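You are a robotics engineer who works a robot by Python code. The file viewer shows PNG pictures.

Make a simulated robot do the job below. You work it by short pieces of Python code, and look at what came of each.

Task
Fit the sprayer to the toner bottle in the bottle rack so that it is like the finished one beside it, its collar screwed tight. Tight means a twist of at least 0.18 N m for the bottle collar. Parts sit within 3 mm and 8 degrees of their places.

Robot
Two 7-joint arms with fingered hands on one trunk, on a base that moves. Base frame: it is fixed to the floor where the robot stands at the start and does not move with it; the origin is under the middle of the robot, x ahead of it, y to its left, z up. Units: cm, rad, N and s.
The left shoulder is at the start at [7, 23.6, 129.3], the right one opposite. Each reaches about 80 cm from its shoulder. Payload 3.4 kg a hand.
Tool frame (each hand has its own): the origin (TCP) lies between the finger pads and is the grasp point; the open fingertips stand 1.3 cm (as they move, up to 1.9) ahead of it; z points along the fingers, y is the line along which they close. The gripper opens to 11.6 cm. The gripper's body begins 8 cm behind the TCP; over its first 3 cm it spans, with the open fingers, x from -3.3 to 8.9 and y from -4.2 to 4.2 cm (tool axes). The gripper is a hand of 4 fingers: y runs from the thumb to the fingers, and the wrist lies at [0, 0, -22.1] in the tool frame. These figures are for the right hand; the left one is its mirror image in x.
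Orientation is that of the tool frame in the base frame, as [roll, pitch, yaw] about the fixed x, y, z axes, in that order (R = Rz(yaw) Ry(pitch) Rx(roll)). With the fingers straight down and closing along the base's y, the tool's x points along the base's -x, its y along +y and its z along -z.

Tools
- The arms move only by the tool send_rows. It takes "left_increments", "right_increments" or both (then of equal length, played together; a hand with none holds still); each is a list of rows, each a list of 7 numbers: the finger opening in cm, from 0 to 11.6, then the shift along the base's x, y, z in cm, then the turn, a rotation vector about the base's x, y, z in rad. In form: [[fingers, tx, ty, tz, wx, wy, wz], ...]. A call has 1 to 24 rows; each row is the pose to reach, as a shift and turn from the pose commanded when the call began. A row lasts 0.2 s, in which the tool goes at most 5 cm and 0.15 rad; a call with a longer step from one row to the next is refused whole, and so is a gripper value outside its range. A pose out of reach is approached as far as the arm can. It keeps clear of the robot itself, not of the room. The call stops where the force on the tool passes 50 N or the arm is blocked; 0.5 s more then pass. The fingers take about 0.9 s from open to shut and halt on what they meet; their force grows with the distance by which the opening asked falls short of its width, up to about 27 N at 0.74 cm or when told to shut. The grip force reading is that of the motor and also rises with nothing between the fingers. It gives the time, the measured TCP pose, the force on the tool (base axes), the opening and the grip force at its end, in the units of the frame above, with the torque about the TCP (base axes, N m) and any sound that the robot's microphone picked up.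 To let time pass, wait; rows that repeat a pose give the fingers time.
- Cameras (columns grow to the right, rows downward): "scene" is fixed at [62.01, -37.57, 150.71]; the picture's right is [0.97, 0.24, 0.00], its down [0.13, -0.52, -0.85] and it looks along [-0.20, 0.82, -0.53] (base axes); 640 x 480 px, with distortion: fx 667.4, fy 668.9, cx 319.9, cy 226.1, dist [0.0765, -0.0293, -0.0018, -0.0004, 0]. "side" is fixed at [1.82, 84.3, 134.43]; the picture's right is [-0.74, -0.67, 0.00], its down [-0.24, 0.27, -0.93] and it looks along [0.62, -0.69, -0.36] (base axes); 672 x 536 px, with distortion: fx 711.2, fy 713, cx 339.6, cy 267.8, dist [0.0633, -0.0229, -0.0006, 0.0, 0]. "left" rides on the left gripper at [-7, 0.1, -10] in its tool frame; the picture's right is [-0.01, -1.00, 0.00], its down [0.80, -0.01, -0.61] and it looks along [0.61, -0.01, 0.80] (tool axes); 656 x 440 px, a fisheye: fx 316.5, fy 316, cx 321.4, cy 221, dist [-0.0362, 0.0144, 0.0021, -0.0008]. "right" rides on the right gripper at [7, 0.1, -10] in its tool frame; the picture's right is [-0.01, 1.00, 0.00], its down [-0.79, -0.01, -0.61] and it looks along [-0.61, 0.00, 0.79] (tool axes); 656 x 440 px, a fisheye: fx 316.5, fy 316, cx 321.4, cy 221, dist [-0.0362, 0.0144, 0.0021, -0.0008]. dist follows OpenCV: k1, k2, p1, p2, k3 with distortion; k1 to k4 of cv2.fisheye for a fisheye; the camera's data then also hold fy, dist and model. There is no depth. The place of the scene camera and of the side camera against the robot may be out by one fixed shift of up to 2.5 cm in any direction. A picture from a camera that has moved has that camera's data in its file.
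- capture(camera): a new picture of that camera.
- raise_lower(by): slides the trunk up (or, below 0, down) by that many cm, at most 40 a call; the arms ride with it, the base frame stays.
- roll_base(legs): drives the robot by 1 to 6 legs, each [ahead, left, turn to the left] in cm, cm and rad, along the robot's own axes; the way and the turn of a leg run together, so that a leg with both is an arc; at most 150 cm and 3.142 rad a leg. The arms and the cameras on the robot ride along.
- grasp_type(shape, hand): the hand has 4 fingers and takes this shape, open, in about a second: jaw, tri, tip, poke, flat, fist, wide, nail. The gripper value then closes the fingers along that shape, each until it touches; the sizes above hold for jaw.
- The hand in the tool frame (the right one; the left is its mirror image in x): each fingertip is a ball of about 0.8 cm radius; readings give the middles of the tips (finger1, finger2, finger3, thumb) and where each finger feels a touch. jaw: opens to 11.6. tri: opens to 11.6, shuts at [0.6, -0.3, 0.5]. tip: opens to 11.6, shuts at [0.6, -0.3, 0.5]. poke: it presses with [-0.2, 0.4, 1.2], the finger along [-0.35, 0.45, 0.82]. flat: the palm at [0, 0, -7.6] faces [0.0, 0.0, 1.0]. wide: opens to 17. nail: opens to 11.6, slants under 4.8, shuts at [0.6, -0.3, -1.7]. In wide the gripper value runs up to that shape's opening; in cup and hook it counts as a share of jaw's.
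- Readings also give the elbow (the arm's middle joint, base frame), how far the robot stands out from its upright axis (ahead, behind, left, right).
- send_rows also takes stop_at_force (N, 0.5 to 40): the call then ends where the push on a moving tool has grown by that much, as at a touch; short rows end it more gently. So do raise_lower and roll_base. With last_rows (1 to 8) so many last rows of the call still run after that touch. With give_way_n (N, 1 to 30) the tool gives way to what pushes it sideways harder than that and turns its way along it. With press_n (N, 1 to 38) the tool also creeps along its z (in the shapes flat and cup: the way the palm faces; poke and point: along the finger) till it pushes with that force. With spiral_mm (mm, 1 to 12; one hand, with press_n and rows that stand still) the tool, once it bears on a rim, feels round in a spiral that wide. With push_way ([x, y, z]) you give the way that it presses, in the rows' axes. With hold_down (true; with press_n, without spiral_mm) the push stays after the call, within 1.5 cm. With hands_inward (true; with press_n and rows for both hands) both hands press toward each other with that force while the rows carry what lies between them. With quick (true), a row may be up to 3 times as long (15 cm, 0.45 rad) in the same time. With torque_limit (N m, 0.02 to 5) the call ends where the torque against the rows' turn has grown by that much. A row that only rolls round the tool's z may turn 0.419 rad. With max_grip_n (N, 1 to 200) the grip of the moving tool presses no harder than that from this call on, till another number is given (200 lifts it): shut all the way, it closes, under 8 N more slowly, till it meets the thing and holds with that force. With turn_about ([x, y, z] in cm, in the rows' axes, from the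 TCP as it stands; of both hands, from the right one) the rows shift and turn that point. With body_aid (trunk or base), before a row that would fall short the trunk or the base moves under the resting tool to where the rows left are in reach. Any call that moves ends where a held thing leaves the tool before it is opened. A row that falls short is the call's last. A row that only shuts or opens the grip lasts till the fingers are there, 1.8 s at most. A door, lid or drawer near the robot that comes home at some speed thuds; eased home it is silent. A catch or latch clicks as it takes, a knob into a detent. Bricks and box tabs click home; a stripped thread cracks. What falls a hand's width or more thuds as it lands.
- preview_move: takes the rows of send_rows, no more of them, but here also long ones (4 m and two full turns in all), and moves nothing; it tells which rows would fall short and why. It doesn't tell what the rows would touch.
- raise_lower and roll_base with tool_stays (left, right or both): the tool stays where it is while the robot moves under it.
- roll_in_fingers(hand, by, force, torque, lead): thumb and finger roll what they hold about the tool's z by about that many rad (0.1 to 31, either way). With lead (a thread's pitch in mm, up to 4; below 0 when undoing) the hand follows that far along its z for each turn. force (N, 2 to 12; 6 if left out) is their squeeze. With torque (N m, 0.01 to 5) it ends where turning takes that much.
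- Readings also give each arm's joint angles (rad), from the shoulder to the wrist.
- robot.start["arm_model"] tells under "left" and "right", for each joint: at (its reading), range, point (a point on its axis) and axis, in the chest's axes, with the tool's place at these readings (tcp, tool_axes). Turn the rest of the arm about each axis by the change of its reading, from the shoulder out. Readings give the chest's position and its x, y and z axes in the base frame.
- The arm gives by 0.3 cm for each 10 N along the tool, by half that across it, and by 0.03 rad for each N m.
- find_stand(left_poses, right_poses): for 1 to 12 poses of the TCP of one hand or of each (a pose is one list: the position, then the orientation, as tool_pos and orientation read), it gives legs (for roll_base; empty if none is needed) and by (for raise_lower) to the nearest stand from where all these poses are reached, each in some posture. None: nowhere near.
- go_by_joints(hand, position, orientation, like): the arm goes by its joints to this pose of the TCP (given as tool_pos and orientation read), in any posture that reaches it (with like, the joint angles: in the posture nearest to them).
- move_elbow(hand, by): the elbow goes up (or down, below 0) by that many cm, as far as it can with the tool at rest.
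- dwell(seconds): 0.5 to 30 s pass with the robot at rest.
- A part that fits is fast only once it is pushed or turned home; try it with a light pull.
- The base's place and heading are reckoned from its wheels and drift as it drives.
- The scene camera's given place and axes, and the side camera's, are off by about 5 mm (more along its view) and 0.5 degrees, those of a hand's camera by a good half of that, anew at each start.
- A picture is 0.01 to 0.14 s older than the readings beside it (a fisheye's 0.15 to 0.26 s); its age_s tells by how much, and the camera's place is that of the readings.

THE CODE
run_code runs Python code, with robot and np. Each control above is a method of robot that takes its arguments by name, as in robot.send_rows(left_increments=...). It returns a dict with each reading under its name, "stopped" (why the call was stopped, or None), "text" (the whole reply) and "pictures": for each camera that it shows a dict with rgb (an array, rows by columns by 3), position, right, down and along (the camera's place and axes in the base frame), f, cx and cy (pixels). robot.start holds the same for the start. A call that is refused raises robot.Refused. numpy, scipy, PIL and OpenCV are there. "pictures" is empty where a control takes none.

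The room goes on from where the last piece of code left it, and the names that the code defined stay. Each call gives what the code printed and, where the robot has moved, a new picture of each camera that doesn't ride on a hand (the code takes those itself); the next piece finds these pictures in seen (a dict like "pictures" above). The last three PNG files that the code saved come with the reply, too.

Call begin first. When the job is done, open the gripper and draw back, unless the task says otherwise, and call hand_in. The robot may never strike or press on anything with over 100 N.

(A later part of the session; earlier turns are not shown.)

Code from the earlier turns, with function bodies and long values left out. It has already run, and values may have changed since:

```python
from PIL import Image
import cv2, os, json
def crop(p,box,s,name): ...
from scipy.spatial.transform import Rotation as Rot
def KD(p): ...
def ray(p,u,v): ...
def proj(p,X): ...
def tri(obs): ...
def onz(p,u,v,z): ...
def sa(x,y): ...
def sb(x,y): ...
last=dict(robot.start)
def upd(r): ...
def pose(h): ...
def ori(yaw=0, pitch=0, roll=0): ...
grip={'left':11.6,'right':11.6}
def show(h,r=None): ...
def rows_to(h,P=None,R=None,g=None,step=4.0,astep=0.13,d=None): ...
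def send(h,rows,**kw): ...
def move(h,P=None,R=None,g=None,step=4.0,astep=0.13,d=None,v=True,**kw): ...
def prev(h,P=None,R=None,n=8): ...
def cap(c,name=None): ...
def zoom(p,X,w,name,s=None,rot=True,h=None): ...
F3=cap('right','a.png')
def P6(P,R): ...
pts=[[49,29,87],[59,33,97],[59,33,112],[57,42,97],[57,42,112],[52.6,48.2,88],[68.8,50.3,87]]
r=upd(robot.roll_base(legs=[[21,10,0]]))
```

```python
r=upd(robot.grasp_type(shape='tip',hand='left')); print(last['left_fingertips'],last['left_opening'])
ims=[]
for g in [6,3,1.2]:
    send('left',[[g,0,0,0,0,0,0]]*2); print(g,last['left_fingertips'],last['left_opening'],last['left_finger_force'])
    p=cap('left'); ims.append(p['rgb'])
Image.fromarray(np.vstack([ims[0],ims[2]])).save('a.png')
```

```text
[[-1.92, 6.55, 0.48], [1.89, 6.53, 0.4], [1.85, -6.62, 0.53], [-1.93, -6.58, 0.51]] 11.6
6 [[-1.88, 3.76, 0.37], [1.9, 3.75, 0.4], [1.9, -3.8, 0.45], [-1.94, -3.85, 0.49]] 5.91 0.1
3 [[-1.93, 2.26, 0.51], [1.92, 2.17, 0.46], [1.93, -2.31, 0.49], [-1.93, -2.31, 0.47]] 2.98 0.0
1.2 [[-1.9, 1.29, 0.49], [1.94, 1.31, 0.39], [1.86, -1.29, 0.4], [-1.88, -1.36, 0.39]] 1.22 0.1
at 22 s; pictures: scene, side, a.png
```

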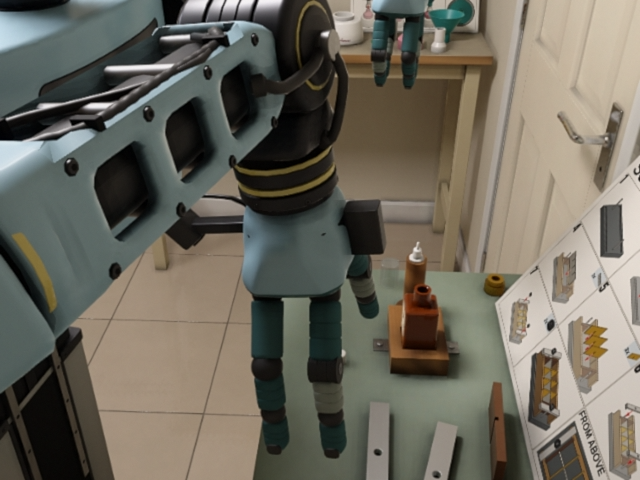

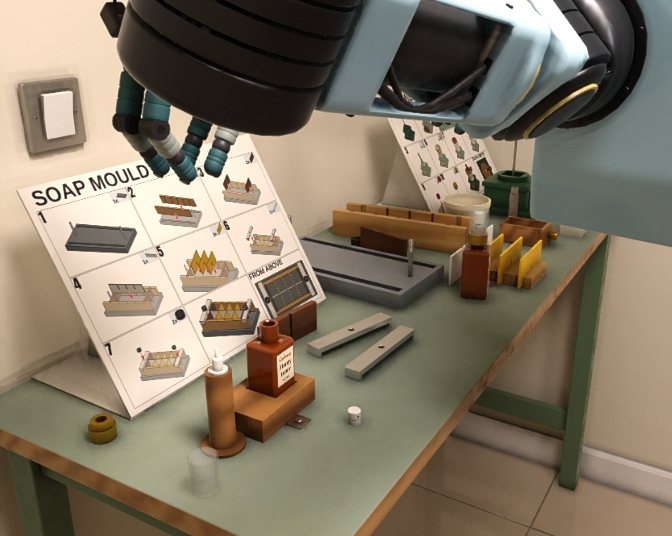

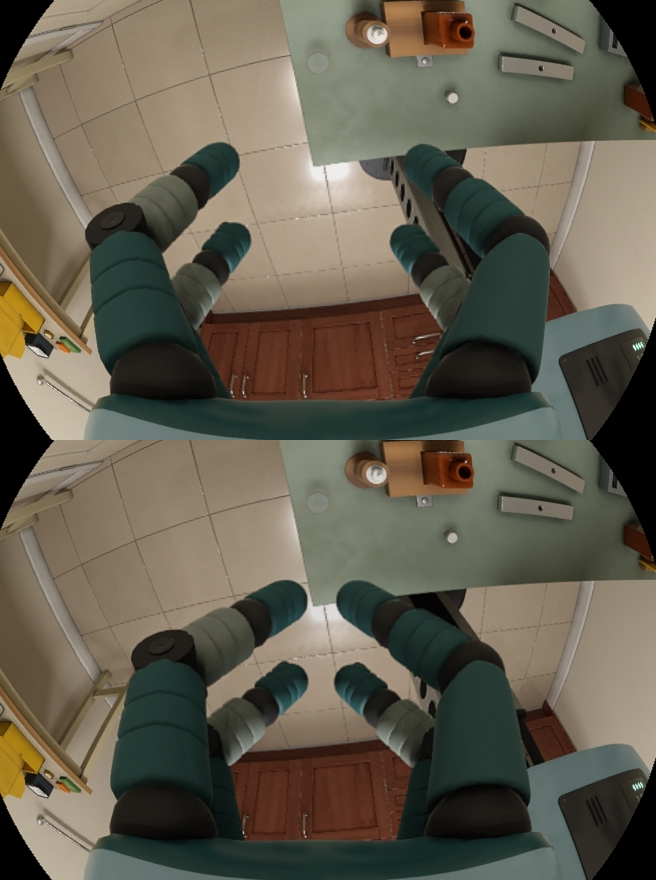

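```python
print(last['text'])
send('left',[[0,0,0,0,0,0,0]]*2); print(last['left_fingertips'],last['left_opening'],last['left_finger_force'])
ims=[cap('left')['rgb']]
for sh in ['tri','nail']:
    r=upd(robot.grasp_type(shape=sh,hand='left')); print(sh,r['text'][:200],last['left_fingertips'],last['left_opening'])
    for g in [3,1.2]:
        send('left',[[g,0,0,0,0,0,0]]*2); print(g,last['left_fingertips'],last['left_opening'],last['left_finger_force'])
    ims.append(cap('left')['rgb'])
Image.fromarray(np.vstack(ims)).save('a.png')
```

```text
clock: 22.3
left_tool_pos: [53.14, 46.48, 120.58]
left_orientation: [-3.136, 0.002, -3.134]
left_wrist_force: [0.1, 0.0, -0.6]
left_mean force: [-0.08, 0.08, -0.03]
left_wrist_torque: [-0.03, 0.0, -0.01]
left_opening: 1.22
left_finger_force: 0.1
left_shape: tip
left_fingertips: [[-1.9, 1.29, 0.49], [1.94, 1.31, 0.39], [1.86, -1.29, 0.4], [-1.88, -1.36, 0.39]]
left_joint angles: [0.812, 1.742, -0.382, 2.236, -1.197, 1.831, -0.951]
left_elbow: [28.03, 60.69, 133.57]
right_tool_pos: [56.12, -5.39, 117.96]
right_orientation: [-3.136, 0.177, -3.132]
right_wrist_force: [0.2, 0.4, -0.1]
right_mean force: [0.04, 0.1, 0.19]
right_wrist_torque: [-0.01, -0.03, 0.0]
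right_opening: 11.58
right_finger_force: 0.0
right_shape: jaw
right_fingertips: [[1.94, 6.59, 0.53], [-1.89, 6.63, 0.46], [-1.9, -6.59, 0.51], [1.87, -6.65, 0.54]]
right_joint angles: [2.028, 1.005, -1.613, 2.4, 1.813, -1.595, -0.18]
right_elbow: [44.24, -34.88, 136.67]
left joints allow a turn about the tool's z of: [1.92, -4.363]
trunk travel left (down, up): [-80.2, 13.8]
robot x, y, heading: [21.6, 10.01, 0.002]
stands out: [41.2, 26.3, 57.8, 51.2]
chest position: [21.98, 10.34, 129.54]
chest axes: [[1.0, 0.0054, -0.0016], [-0.0054, 1.0, -0.0006], [0.0016, 0.0006, 1.0]]
[[-1.85, 0.62, 0.51], [1.93, 0.29, 0.4], [1.9, -0.63, 0.41], [-1.86, -0.37, 0.43]] 0.01 26.8
tri clock: 24.7
left_tool_pos: [53.14, 46.48, 120.59]
left_orientation: [-3.136, 0.002, -3.134]
left_wrist_force: [-0.7, 0.0, 0.2]
left_wrist_torque: [-0.03, 0.01, 0.02]
left_opening: 11.57
left_finger_fo [[-1.92, 5.91, 0.69], [1.96, 6.11, 0.68], [1.88, -6.15, 0.7], [-1.87, -6.17, 0.57]] 11.57
3 [[-1.86, 2.17, 0.4], [1.88, 2.24, 0.44], [1.99, -2.23, 0.4], [-1.94, -2.29, 0.42]] 3.02 0.1
1.2 [[-1.92, 1.38, 0.54], [1.91, 1.33, 0.43], [1.9, -1.4, 0.47], [-1.93, -1.43, 0.45]] 1.08 0.1
nail clock: 29.2
left_tool_pos: [53.14, 46.48, 120.59]
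left_orientation: [-3.136, 0.002, -3.134]
left_wrist_force: [1.1, 0.2, 0.6]
left_wrist_torque: [0.01, 0.0, 0.01]
left_opening: 11.52
left_finger_force [[-1.88, 6.43, 0.47], [1.87, 6.37, 0.47], [1.99, -6.39, 0.44], [-1.86, -6.64, 0.53]] 11.52
3 [[-1.99, 2.38, -1.7], [1.95, 2.32, -1.66], [1.83, -2.34, -1.67], [-1.88, -2.28, -1.69]] 2.94 0.1
1.2 [[-1.9, 1.38, -1.79], [1.91, 1.28, -1.78], [1.9, -1.4, -1.82], [-1.9, -1.47, -1.69]] 1.18 0.0
at 33 s; pictures: scene, side, a.png
```

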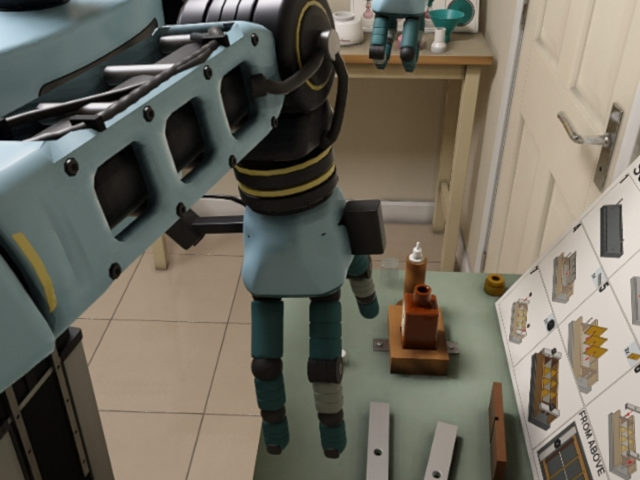

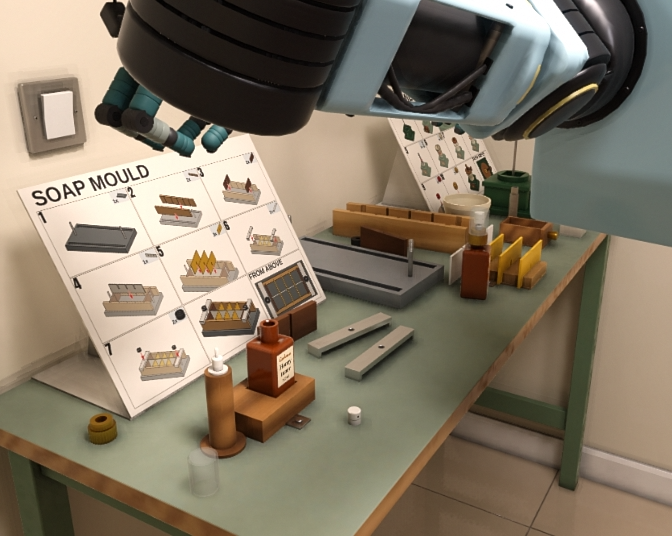

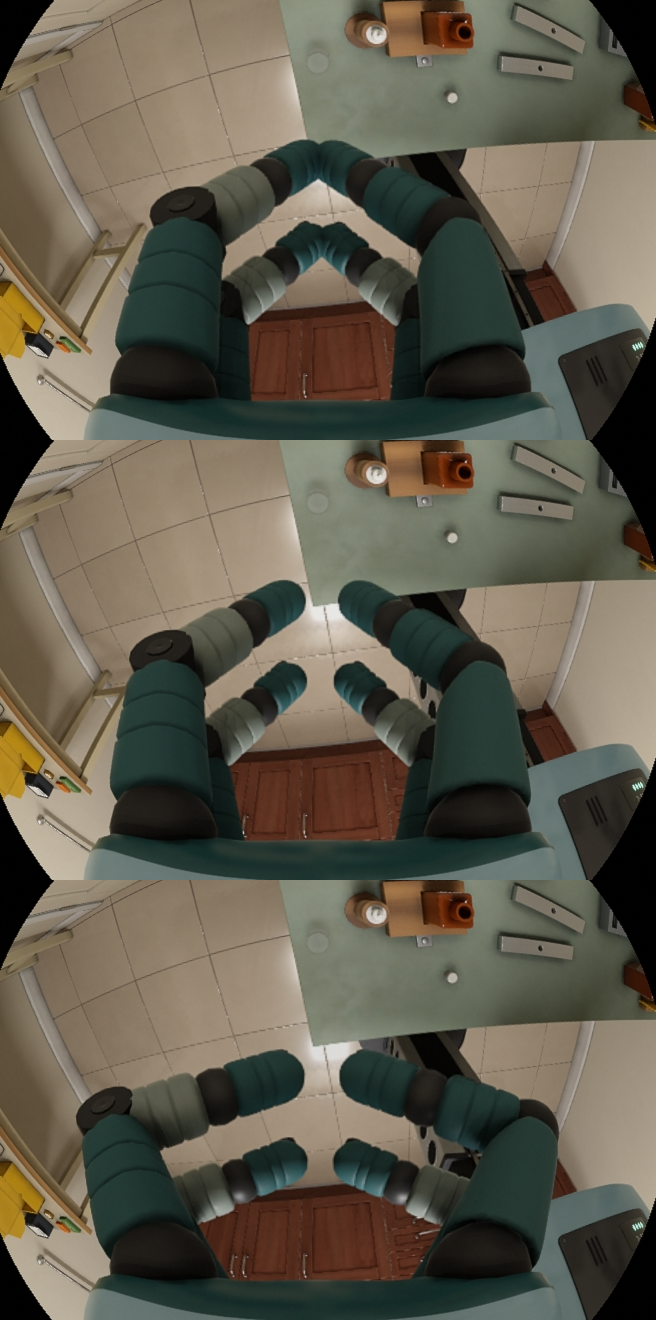

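```python
r=upd(robot.grasp_type(shape='jaw',hand='left')); grip['left']=11.6
V=[]
def view(h,name=None):
    robot.dwell(seconds=0.5)
    r=upd(robot.capture(camera=h)); p=r['pictures'][h]; p['tcp']=pose(h); p['hand']=h; p['tips']=last[h+'_fingertips']
    V.append(p)
    if name: Image.fromarray(p['rgb']).save(name)
    return p
move('left',[60,40,112],ori(0,0)); view('left','a.png')
move('left',[56,41,110],ori(90,0)); view('left','b.png')
move('left',[54,40,110],ori(180,0)); view('left','c.png')
print(last['left_joint angles'])
```

```text
left pos [60.08, 40.41, 111.97] ori [3.134, -0.004, -3.141] F [0.4, 0.8, -0.5] T [-0.01, 0.0, 0.0] open 11.59 gf 0.2 stop None
left pos [55.93, 40.59, 109.96] ori [3.142, 0.003, -1.571] F [0.0, 0.5, -0.3] T [0.0, -0.01, 0.01] open 11.59 gf 0.0 stop None
left pos [54.13, 40.1, 110.05] ori [-3.135, 0.0, 0.0] F [-0.3, 0.7, -0.5] T [-0.02, -0.02, 0.03] open 11.59 gf 0.0 stop None
[0.763, 1.52, -0.637, 2.412, -1.506, 1.688, 2.443]
at 43 s; pictures: scene, side, a.png, b.png, c.png
```

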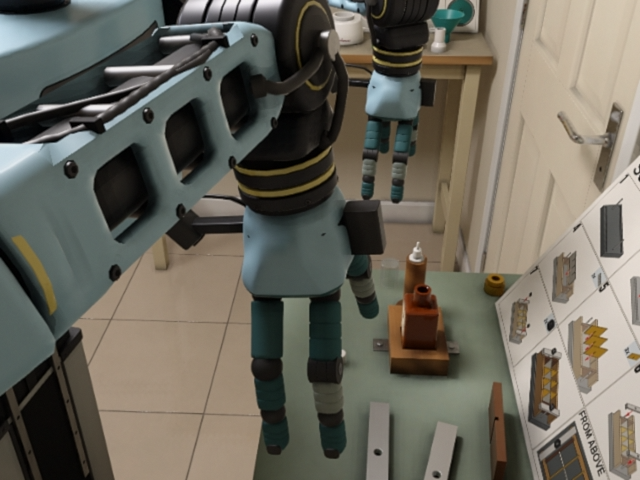

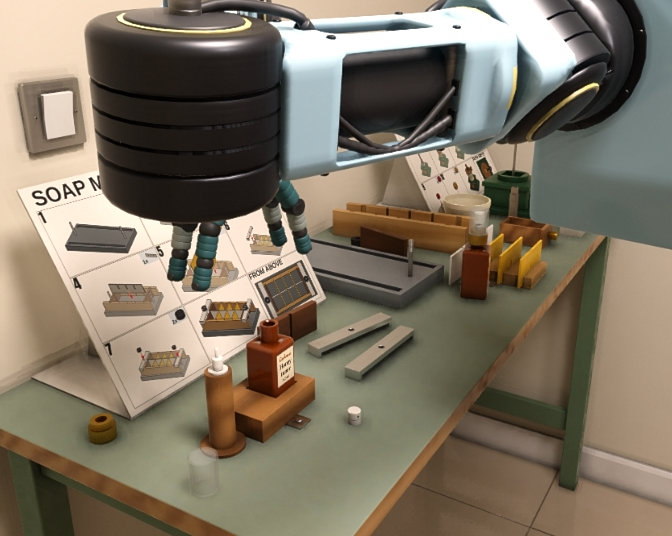

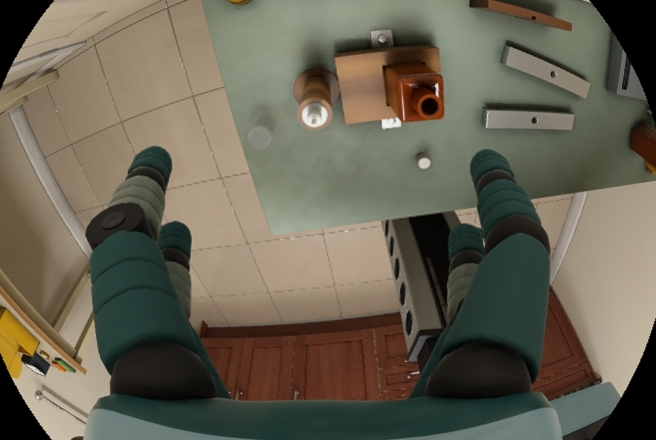

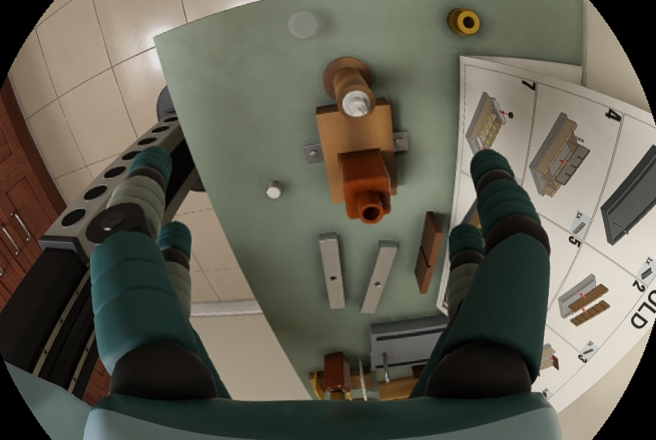

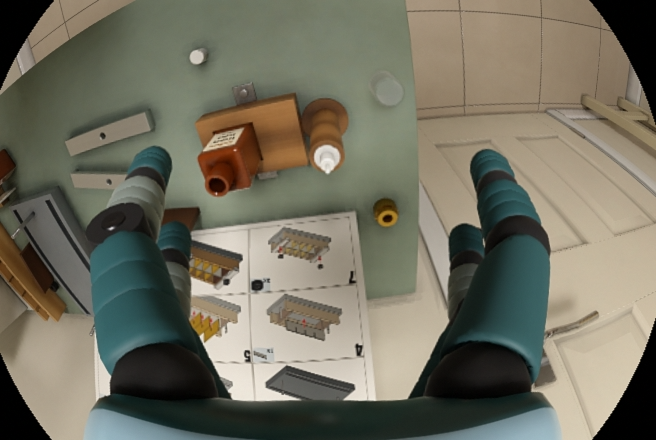

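```python
for n,o in {'neck':[(429,105),(370,214),(216,185)],'flange':[(315,114),(356,101),(326,157)],'head':[(424,162),(273,191),(197,57)],'collar':[None,(467,21),(386,216)],'cap':[(259,136),(302,22),(389,88)]}.items():
    print(n,*tri([(V[i],*uv) for i,uv in enumerate(o) if uv]))
move('left',[55,39.5,103.5],ori(180,0)); p=view('left','a.png'); zoom(p,[58,38,96],130,'b.png',h=80,s=5)
```

```text
neck [60.189 31.21  97.571] [0.179 0.159 0.134]
flange [58.482 40.681 95.924] [0.06  0.211 0.262]
head [50.134 27.411 87.952] [0.064 0.227 0.179]
collar [70.71  48.709 87.65 ] [0.176 0.176]
cap [53.851 46.994 89.385] [0.18  0.065 0.242]
left pos [54.9, 39.51, 103.75] ori [3.14, 0.0, -0.003] F [0.4, 0.3, 0.4] T [-0.01, -0.04, 0.0] open 11.59 gf 0.0 stop None
b.png box (170, 100, 430, 260) s 5
at 45 s; pictures: scene, side, a.png, b.png
```

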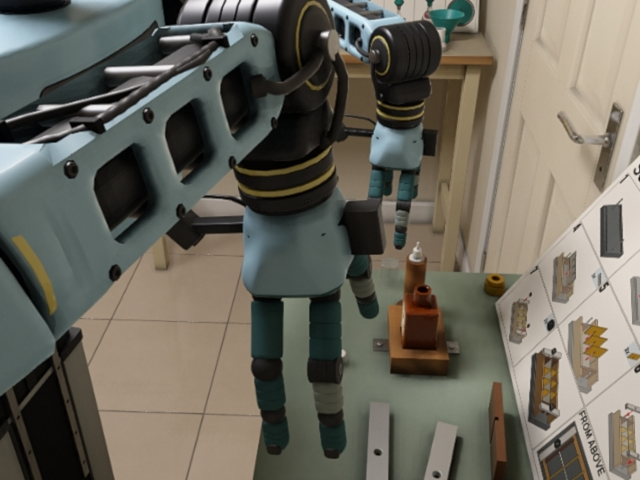

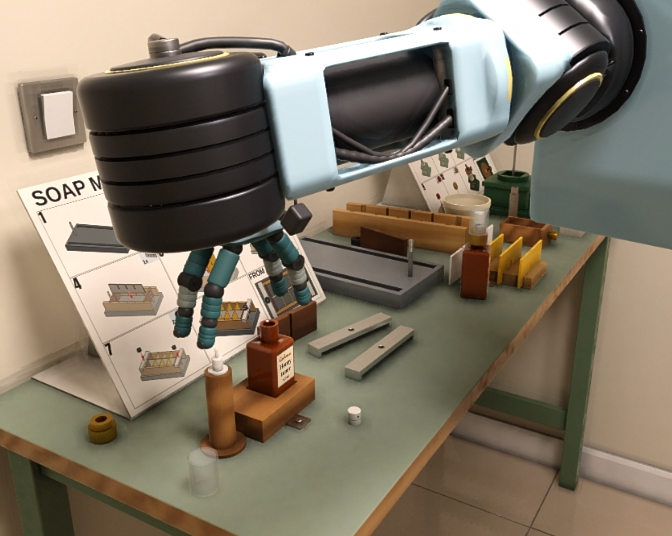

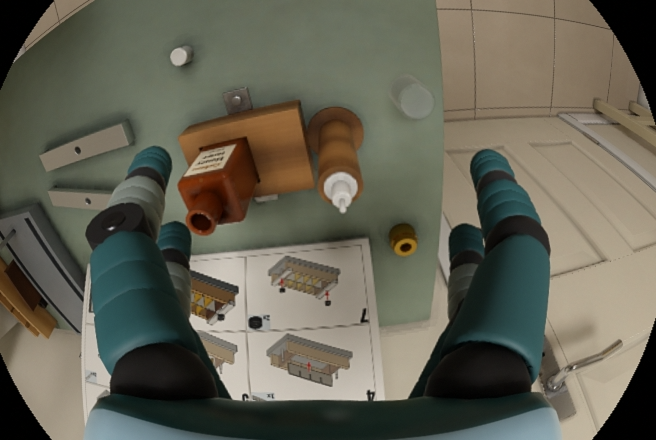

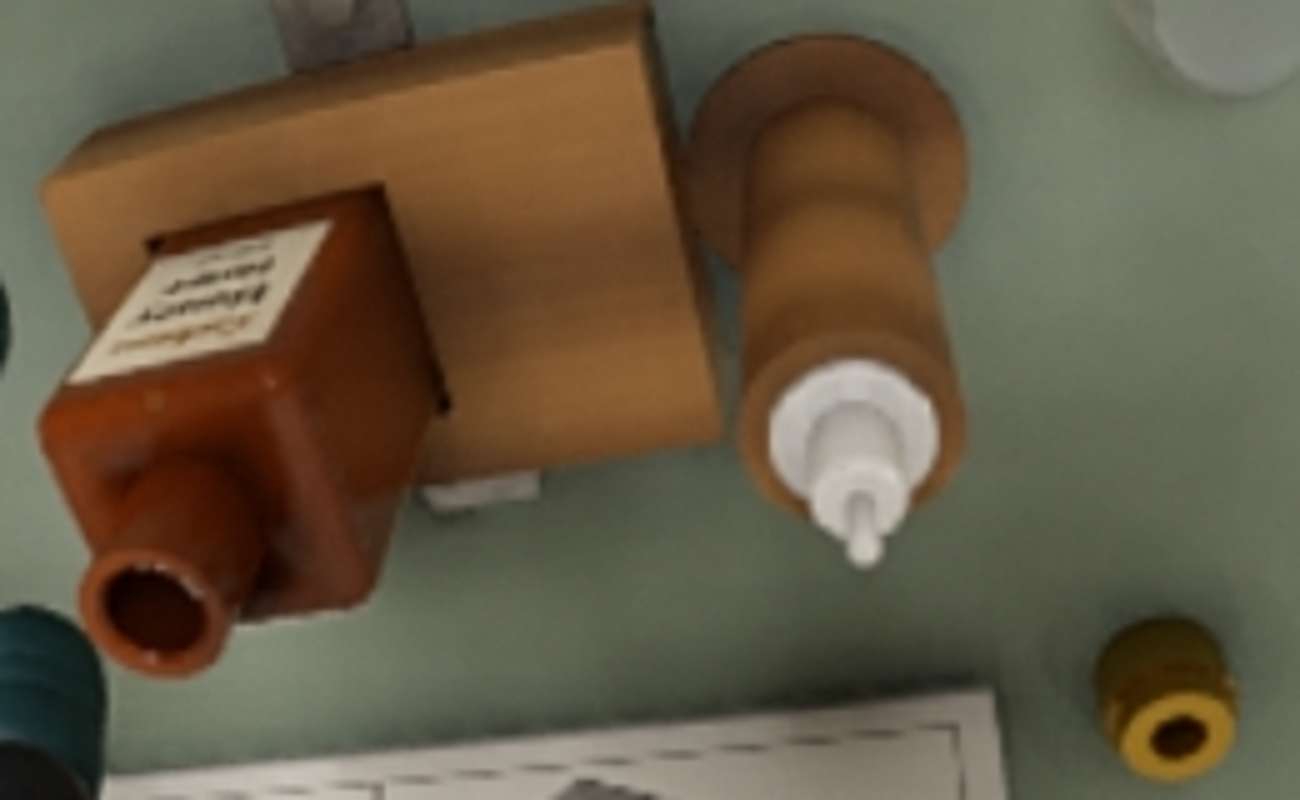

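```python
# left: pitch>0 in oriL tilts the hand so that the camera looks more level
def oriL(phi,pitch=0,roll=0): return ori(phi,-pitch,roll)
for P,R in [([56,39,103],oriL(200,20)),([60,33,104],oriL(180,20)),([62,36,104],oriL(140,10,10)),([60,44,103],oriL(100,15)),([66,48,102],oriL(135,0)),([60,47,104],oriL(170,0,-12)),([55,45,104],oriL(90,0)),([58,37,105],oriL(45,0)),([60,34,105],oriL(0,0)),([58,34,105],oriL(-50,0)),([57,33,105],oriL(-90,10))]:
    r=move('left',P,R); view('left')
    if r['stopped']: break
print(len(V),last['left_joint angles'])
def sheet(ps,name,cols=2):
    ims=[p['rgb'] for p in ps]
    while len(ims)%cols: ims.append(np.zeros_like(ims[0]))
    Image.fromarray(np.vstack([np.hstack(ims[i:i+cols]) for i in range(0,len(ims),cols)])).save(name)
sheet(V[4:8],'a.png');sheet(V[8:12],'b.png');sheet(V[12:],'c.png')
```

```text
left pos [55.83, 39.08, 103.23] ori [-3.128, -0.196, 0.198] F [0.6, 0.9, -0.1] T [-0.01, -0.01, -0.01] open 11.59 gf 0.1 stop None
left pos [59.8, 33.09, 104.21] ori [-3.139, -0.349, -0.001] F [0.0, -1.3, 0.2] T [0.01, -0.04, 0.0] open 11.59 gf 0.1 stop None
left pos [62.13, 36.02, 103.53] ori [2.959, -0.181, -0.698] F [-0.7, -0.3, 0.3] T [-0.01, 0.0, 0.0] open 11.59 gf 0.1 stop None
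left pos [59.97, 44.05, 103.01] ori [-3.14, -0.262, -1.394] F [-0.6, 0.1, -0.9] T [0.01, -0.03, 0.04] open 11.59 gf 0.2 stop None
left pos [66.06, 47.97, 102.03] ori [-3.139, 0.0, -0.781] F [-0.2, 0.6, 1.1] T [0.02, 0.03, 0.03] open 11.59 gf 0.0 stop None
left pos [60.02, 47.02, 103.9] ori [-2.93, -0.003, -0.176] F [0.1, 0.6, 0.5] T [0.01, 0.0, 0.03] open 11.59 gf 0.2 stop None
left pos [54.99, 44.88, 104.15] ori [3.139, 0.004, -1.572] F [-0.4, 0.4, 0.1] T [0.0, -0.02, -0.03] open 11.59 gf 0.1 stop None
left pos [57.97, 37.1, 104.93] ori [-3.141, 0.001, -2.355] F [0.1, -0.7, 0.7] T [0.0, 0.01, 0.0] open 11.59 gf 0.0 stop None
left pos [60.05, 33.98, 105.02] ori [3.138, -0.003, 3.139] F [-0.5, 0.4, -0.4] T [-0.02, 0.0, 0.01] open 11.59 gf 0.1 stop None
left pos [57.94, 34.07, 104.9] ori [-3.135, 0.0, 2.27] F [-0.2, 0.4, -0.6] T [-0.01, 0.0, -0.05] open 11.59 gf 0.2 stop None
left pos [56.94, 32.94, 105.15] ori [3.14, -0.174, 1.571] F [-0.7, -0.6, 0.1] T [0.04, 0.0, -0.02] open 11.59 gf 0.2 stop None
15 [1.08, 1.037, -1.155, 2.314, -1.831, 1.885, -1.953]
at 70 s; pictures: scene, side, a.png, b.png, c.png
```

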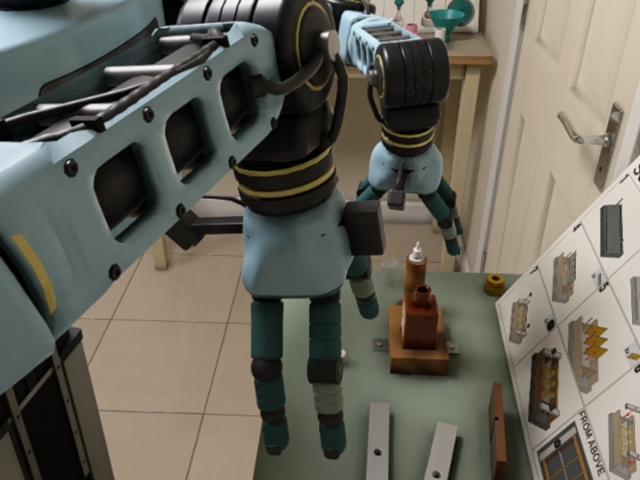

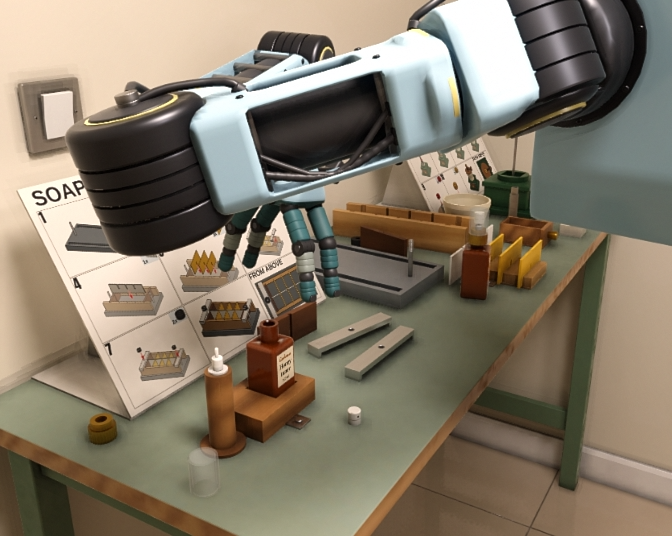

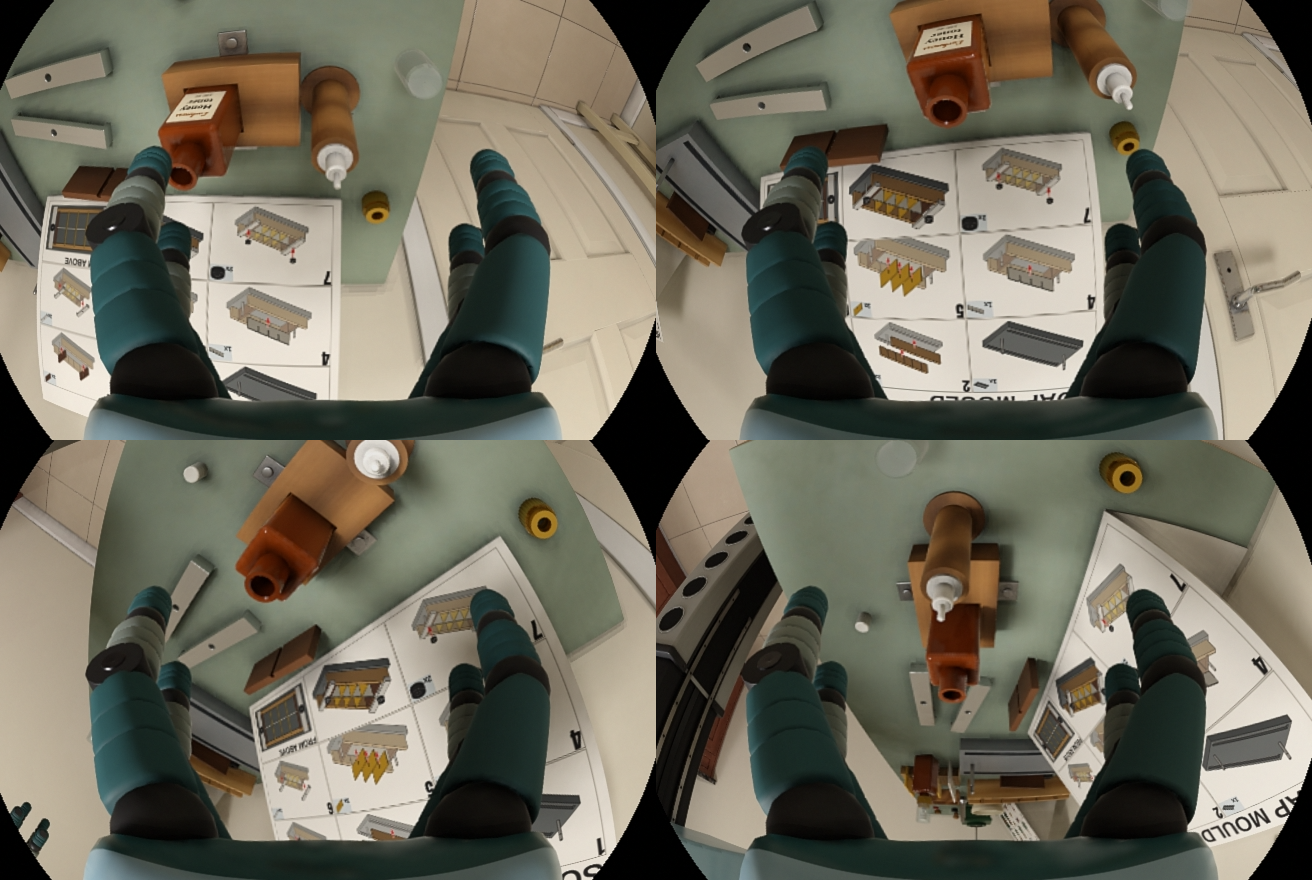

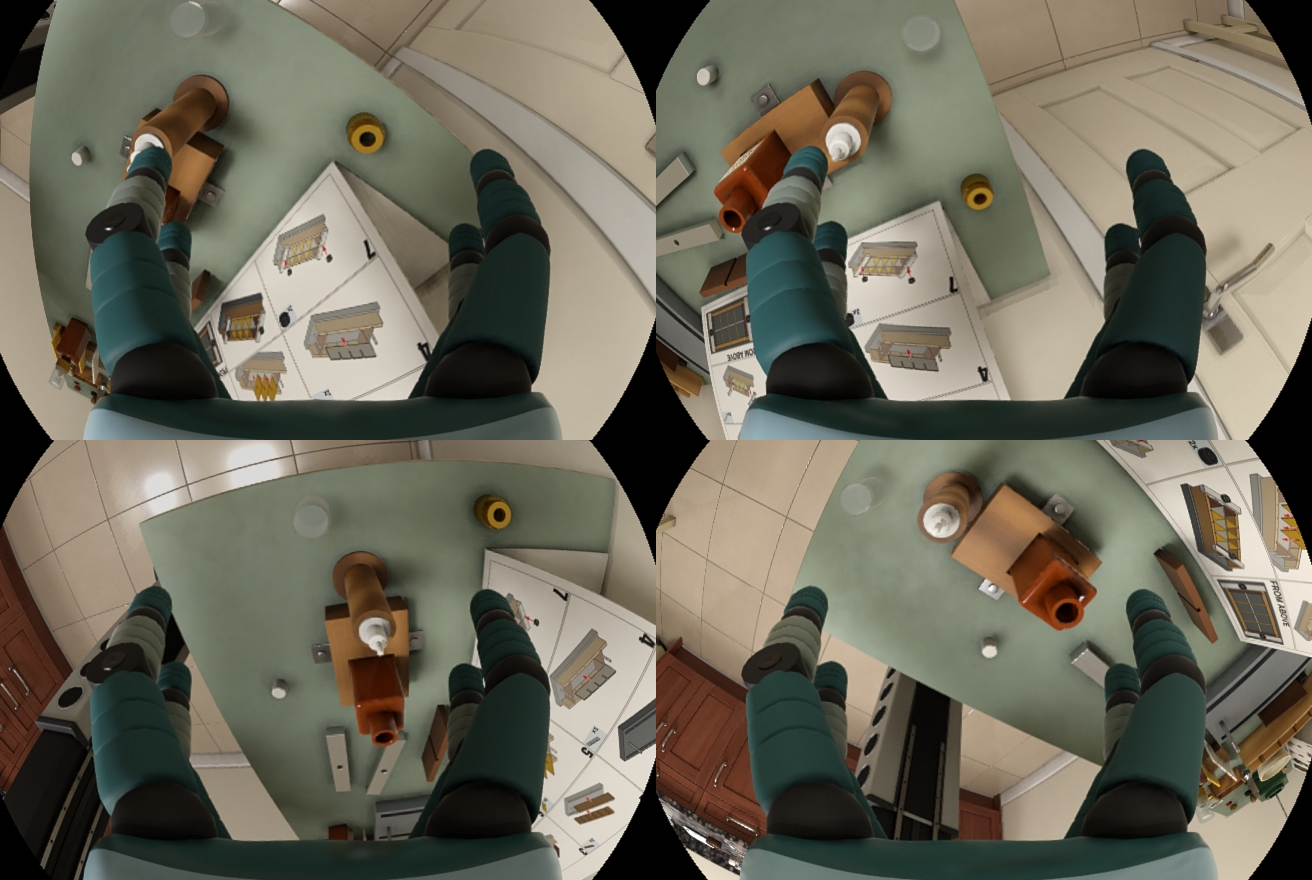

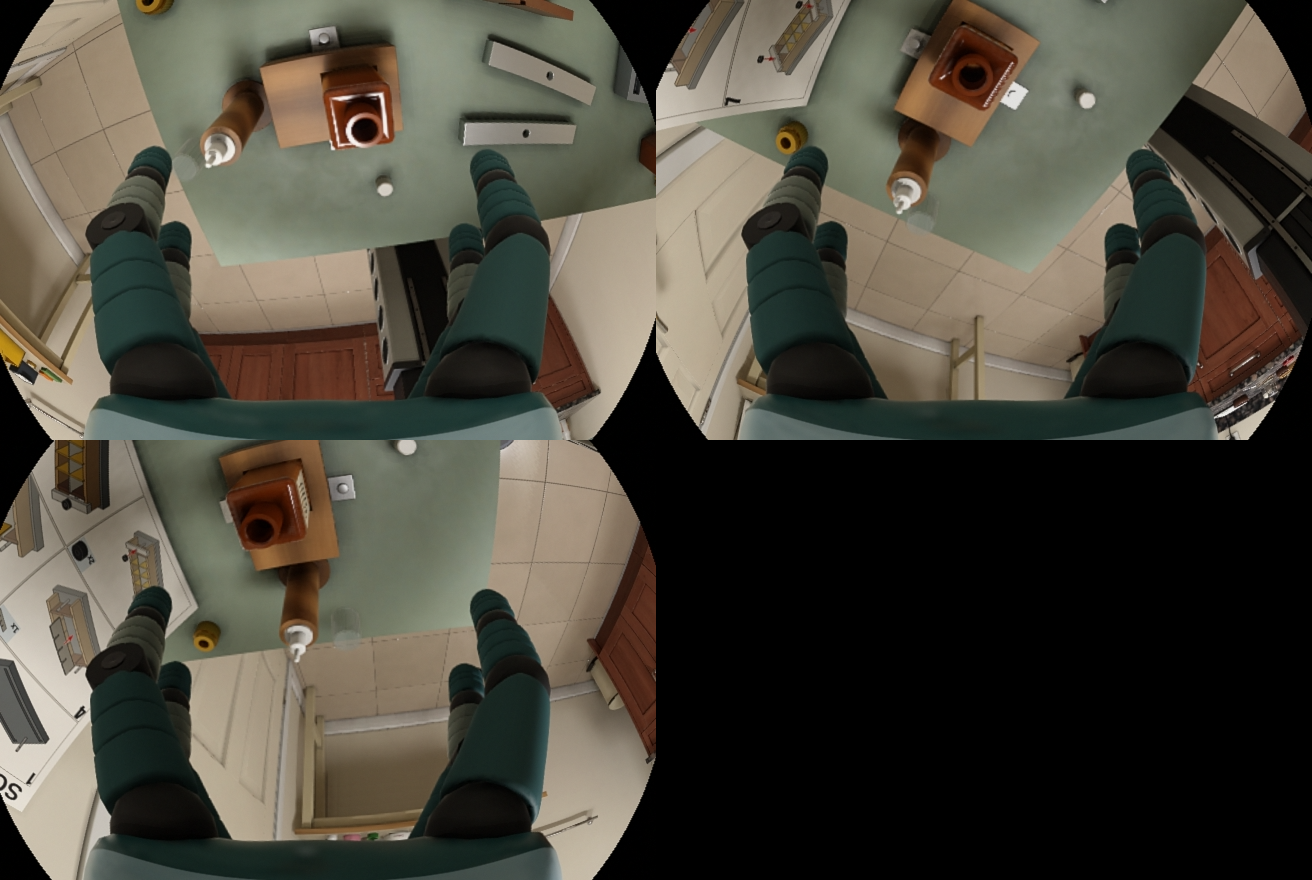

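```python
def ortho(p,C,half=2.0,n=160):
    g=(np.arange(n)+.5)/n*2*half-half
    X,Y=np.meshgrid(g,-g)   # picture right=+x, up=+y
    P=np.c_[C[0]+X.ravel(),C[1]+Y.ravel(),np.full(n*n,C[2])]
    uv=proj(p,P).astype(np.float32).reshape(n,n,2)
    return cv2.remap(p['rgb'],uv[...,0],uv[...,1],cv2.INTER_CUBIC)
def osheet(ps,Cs,name,half=2.0,n=160,cols=8,circ=None):
    rows=[]
    for j,C in enumerate(Cs):
        ims=[]
        for i,p in enumerate(ps):
            im=ortho(p,C,half,n).copy()
            cv2.drawMarker(im,(n//2,n//2),(0,255,255),cv2.MARKER_CROSS,8,1); cv2.putText(im,str(i),(2,12),0,.45,(0,0,255),1)
            if circ:
                for rr in np.atleast_1d(circ[j]): cv2.circle(im,(int((n/2-.5)*16),int((n/2-.5)*16)),int(rr/half*n/2*16),(0,255,0),1,cv2.LINE_AA,4)
            ims.append(im)
        while len(ims)%cols: ims.append(np.zeros_like(ims[0]))
        rows+= [np.hstack(ims[i:i+cols]) for i in range(0,len(ims),cols)]
    Image.fromarray(np.vstack(rows)).save(name)
osheet(V,[[60.2,31.2,97.3],[58.5,40.7,96.0]],'a.png')
osheet(V,[[70.7,48.7,88.0],[50.1,27.4,87.7]],'b.png')
```

```text
at 70 s; pictures: a.png, b.png
```

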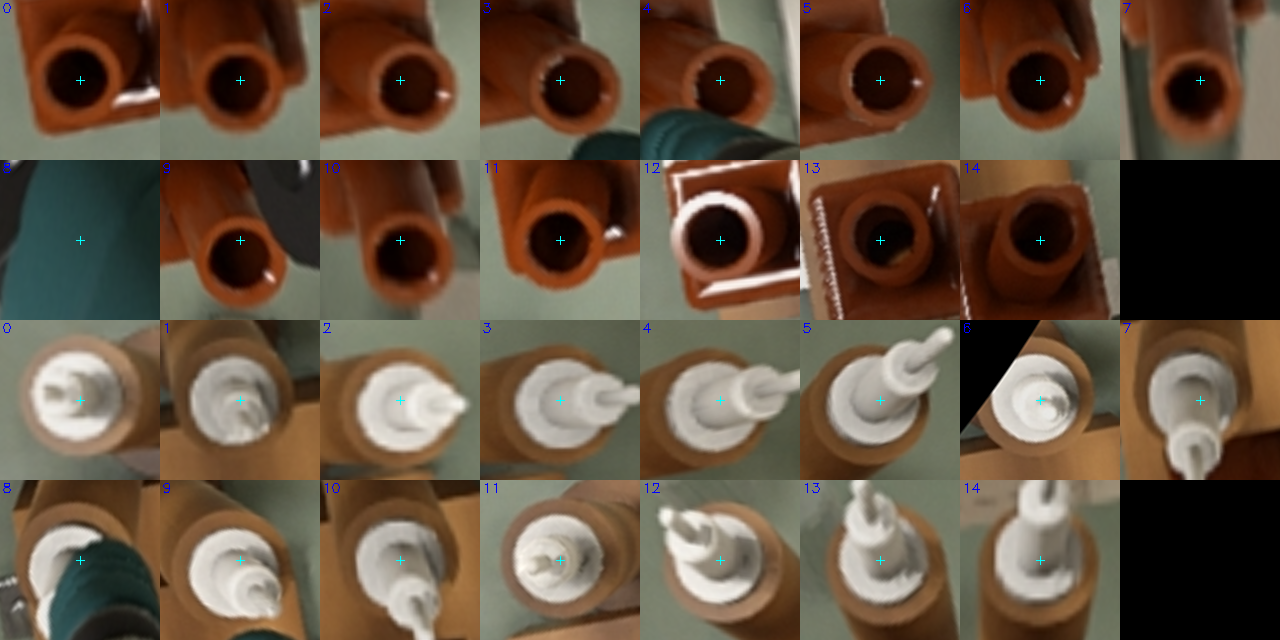

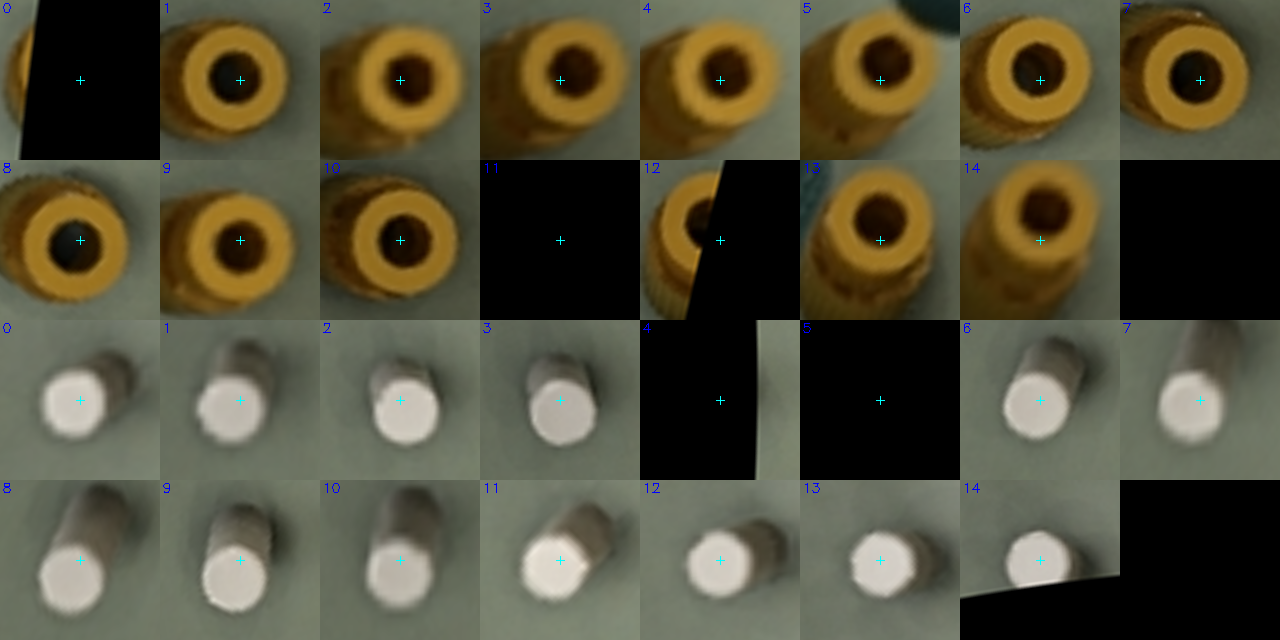

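```python
from scipy.optimize import least_squares, minimize
from scipy.ndimage import gaussian_filter, map_coordinates
def circfit(p,C,r0,sign,ch=None,half=2.4,n=192,search=0.55,arc=None,dr=0.08):
    im=ortho(p,C,half,n).astype(float)
    g=im[...,ch] if ch is not None else im.mean(2)
    g=gaussian_filter(np.sqrt(np.maximum(g,0)),1.5); k=n/2/half
    a=np.linspace(0,2*np.pi,72,endpoint=False) if arc is None else np.radians(np.linspace(arc[0],arc[1],60))
    def sc(q):
        x,y,r=q
        f=lambda rr: map_coordinates(g,[n/2-.5-(y+rr*np.sin(a))*k,n/2-.5+(x+rr*np.cos(a))*k],order=1,mode='nearest')
        d=sign*(f(r-dr)-f(r+dr)); return -np.mean(np.tanh(d/2.0))
    gs=np.arange(-search,search+.01,.05)
    b=min(((sc((x,y,r0)),x,y) for x in gs for y in gs))
    o=minimize(sc,[b[1],b[2],r0],method='Nelder-Mead',options=dict(initial_simplex=np.array([[b[1],b[2],r0]]*4)+np.vstack([np.zeros(3),np.eye(3)*.03]),xatol=1e-3,fatol=1e-5))
    X=np.array([C[0]+o.x[0],C[1]+o.x[1],C[2]])
    return X,o.x[2],-o.fun
feat={'neck':([60.2,31.2,97.3],.76,-1,0,[0,1,2,3,5,6,7,9,10,11,12,13,14]),'flange':([58.5,40.7,96.0],1.1,1,2,[0,1,2,3,4,5,6,7,9,10,11,12,13,14]),'collar':([70.7,48.7,88.0],.66,-1,0,[1,2,3,4,5,6,7,8,9,10,13,14]),'head':([50.1,27.4,87.7],.8,1,0,[0,1,2,3,6,7,8,9,10,11,12,13])}
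OBS=[]
for n,(C,r0,sg,ch,idx) in feat.items():
    for i in idx:
        X,r,s=circfit(V[i],C,r0,sg,ch); OBS.append((n,i,proj(V[i],X)[0],r))
    print(n,np.round([o[3] for o in OBS if o[0]==n],2))
def corr(p,q):
    # q: shift (tool axes) and turn (tool axes) of the camera on its mount
    Rt=p['tcp'][1]; o=dict(p); o['position']=np.array(p['position'])+Rt.apply(q[:3]); dR=Rot.from_rotvec(Rt.apply(q[3:6]))
    for k in ('right','down','along'): o[k]=dR.apply(p[k])
    return o
names=list(feat)
def res(x):
    cs={i:corr(V[i],x[:6]) for i in range(15)}
    out=[proj(cs[i],x[6+3*names.index(n):9+3*names.index(n)])[0]-uv for n,i,uv,r in OBS]
    return np.r_[np.ravel(out),x[:3]/0.5,x[3:6]/0.01]
x0=np.r_[np.zeros(6),np.ravel([feat[n][0] for n in names])]
s=least_squares(res,x0,loss='soft_l1'); print(s.x[:3],np.degrees(s.x[3:6]));print(s.x[6:].reshape(-1,3)); rr=res(s.x)[:-6].reshape(-1,2); print(rr.std())
print(np.sqrt(np.diag(np.linalg.inv(s.jac.T@s.jac)))*rr.std())
for i in range(15): print(i,[ (o[0],np.round(e,1).tolist()) for o,e in zip(OBS,rr) if o[1]==i])
QL=s.x[:6].copy()
```

```text
neck [0.74 0.73 0.75 0.74 0.77 0.75 0.7  0.74 0.71 0.75 0.78 0.72 0.77]
flange [1.1  1.11 1.16 1.16 1.14 1.13 1.09 1.14 1.14 1.11 1.11 1.13 1.1  1.15]
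collar [0.63 0.59 0.62 0.61 0.62 0.65 0.65 0.65 0.63 0.65 0.63 0.6 ]
head [0.8  0.82 0.8  0.81 0.81 0.82 0.81 0.8  0.82 0.8  0.79 0.78]
[ 0.166 -0.007  0.502] [ 0.14  -0.233 -0.094]
[[60.202 31.332 97.235]
 [58.463 40.634 95.704]
 [70.365 48.689 88.203]
 [50.181 27.295 87.438]]
0.6292521594559051
[0.041 0.032 0.068 0.001 0.002 0.001 0.018 0.02  0.077 0.016 0.017 0.08  0.044 0.032 0.096 0.037 0.045 0.109]
0 [('neck', [-0.1, -0.1]), ('flange', [1.0, -0.4]), ('head', [0.2, -0.6])]
1 [('neck', [0.6, 0.3]), ('flange', [0.8, 0.5]), ('collar', [0.1, 0.3]), ('head', [1.0, 0.4])]
2 [('neck', [0.1, -0.4]), ('flange', [0.6, -1.4]), ('collar', [0.6, -0.2]), ('head', [-0.2, -1.0])]
3 [('neck', [0.0, -0.5]), ('flange', [-0.2, -0.7]), ('collar', [-0.1, -0.3]), ('head', [-0.1, -0.5])]
4 [('flange', [0.3, 2.0]), ('collar', [0.0, 0.9])]
5 [('neck', [0.5, -0.5]), ('flange', [-0.0, -0.6]), ('collar', [-0.4, -0.6])]
6 [('neck', [-0.0, 0.2]), ('flange', [0.2, -0.6]), ('collar', [0.1, -0.0]), ('head', [-0.0, -0.0])]
7 [('neck', [0.2, 0.8]), ('flange', [0.8, 0.8]), ('collar', [-0.0, 0.5]), ('head', [0.5, 0.6])]
8 [('collar', [-0.1, -0.5]), ('head', [0.1, -0.2])]
9 [('neck', [0.4, 0.6]), ('flange', [1.4, -0.1]), ('collar', [0.6, 0.4]), ('head', [0.3, 0.4])]
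10 [('neck', [-1.1, 0.3]), ('flange', [-0.7, 0.8]), ('collar', [-1.1, -0.0]), ('head', [-0.6, 0.1])]
11 [('neck', [-0.5, 0.2]), ('flange', [-0.2, 0.3]), ('head', [0.1, -0.3])]
12 [('neck', [-0.6, 0.2]), ('flange', [-0.4, -0.4]), ('head', [-0.5, 0.4])]
13 [('neck', [0.0, 0.1]), ('flange', [0.2, 1.3]), ('collar', [-0.5, 0.6]), ('head', [-0.1, 0.2])]
14 [('neck', [-1.7, -1.0]), ('flange', [-1.2, -1.7]), ('collar', [-0.8, -0.7])]
at 70 s; pictures: none, as the robot has not moved
```

```python
def sph(p,C,r):
    d=C-p['position']; L=np.linalg.norm(d); d/=L; a=np.cross(d,[.3,.5,.8]); a/=np.linalg.norm(a); b=np.cross(d,a); t=np.linspace(0,2*np.pi,48)
    return C-d*r*r/L+np.sqrt(r*r-r**4/L**2)*(np.outer(np.cos(t),a)+np.outer(np.sin(t),b))
def ring(C,r,ax=(0,0,1)):
    ax=np.array(ax,float); ax/=np.linalg.norm(ax); a=np.cross(ax,[1,0.01,0]); a/=np.linalg.norm(a); b=np.cross(ax,a); t=np.linspace(0,2*np.pi,48)
    return np.array(C)+r*(np.outer(np.cos(t),a)+np.outer(np.sin(t),b))
def over(p,X,w,curves,name=None,h=None,s=None,cols=None,flip=False):
    u,v=proj(p,X)[0]; h=h or w; s=s or 900/(2*max(w,h))
    x0,y0=int(round(u-w)),int(round(v-h))
    im=np.array(Image.fromarray(p['rgb']).crop((x0,y0,x0+2*w,y0+2*h)).resize((int(2*w*s),int(2*h*s)),Image.BICUBIC))
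    for k,c in enumerate(curves):
        pp=p
        if isinstance(c,tuple): pp,c=c
        uv=((proj(pp,c)-[x0,y0]+.5)*s-.5)
        col=cols[k] if cols else (0,255,0)
        cv2.polylines(im,[(uv*16).astype(np.int32)],False,col,1,cv2.LINE_AA,4)
    if flip: im=im[::-1,::-1]
    if name: Image.fromarray(im).save(name)
    return im
def tipsW(p): return p['tcp'][0]+p['tcp'][1].apply(np.array(p['tips']))
tm=np.mean([v['tips'] for v in V],0); print(tm)
p=V[10]; pc=corr(p,QL); T=p['tcp'][0]+p['tcp'][1].apply(tm)
ims=[]
for t in T: ims.append(over(pc,t,35,[sph(pc,t,.8),(p,sph(p,t,.8))],s=6,cols=[(0,255,0),(255,0,0)]))
Image.fromarray(np.vstack([np.hstack(ims[:2]),np.hstack(ims[2:])])).save('a.png')
PU=np.array([58.46,40.63,95.70]); NK=np.array([60.20,31.33,97.235]); CO=np.array([70.365,48.69,88.2]); HD=np.array([50.18,27.30,87.44])
ims=[]
for i in [3,4,5,7,13,14]:
    pc=corr(V[i],QL); z=np.array([0,0,1.])
    ims.append(over(pc,PU+z,32,[ring(PU,1.12),ring(PU+z*1.5,.58),ring(PU+z*2.6,.19)],s=7))
Image.fromarray(np.vstack([np.hstack(ims[:3]),np.hstack(ims[3:])])).save('b.png')
```

```text
[[-1.83  6.59  0.47]
 [ 1.85  6.65  0.51]
 [ 1.94 -6.62  0.55]
 [-1.92 -6.64  0.54]]
at 70 s; pictures: a.png, b.png
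```

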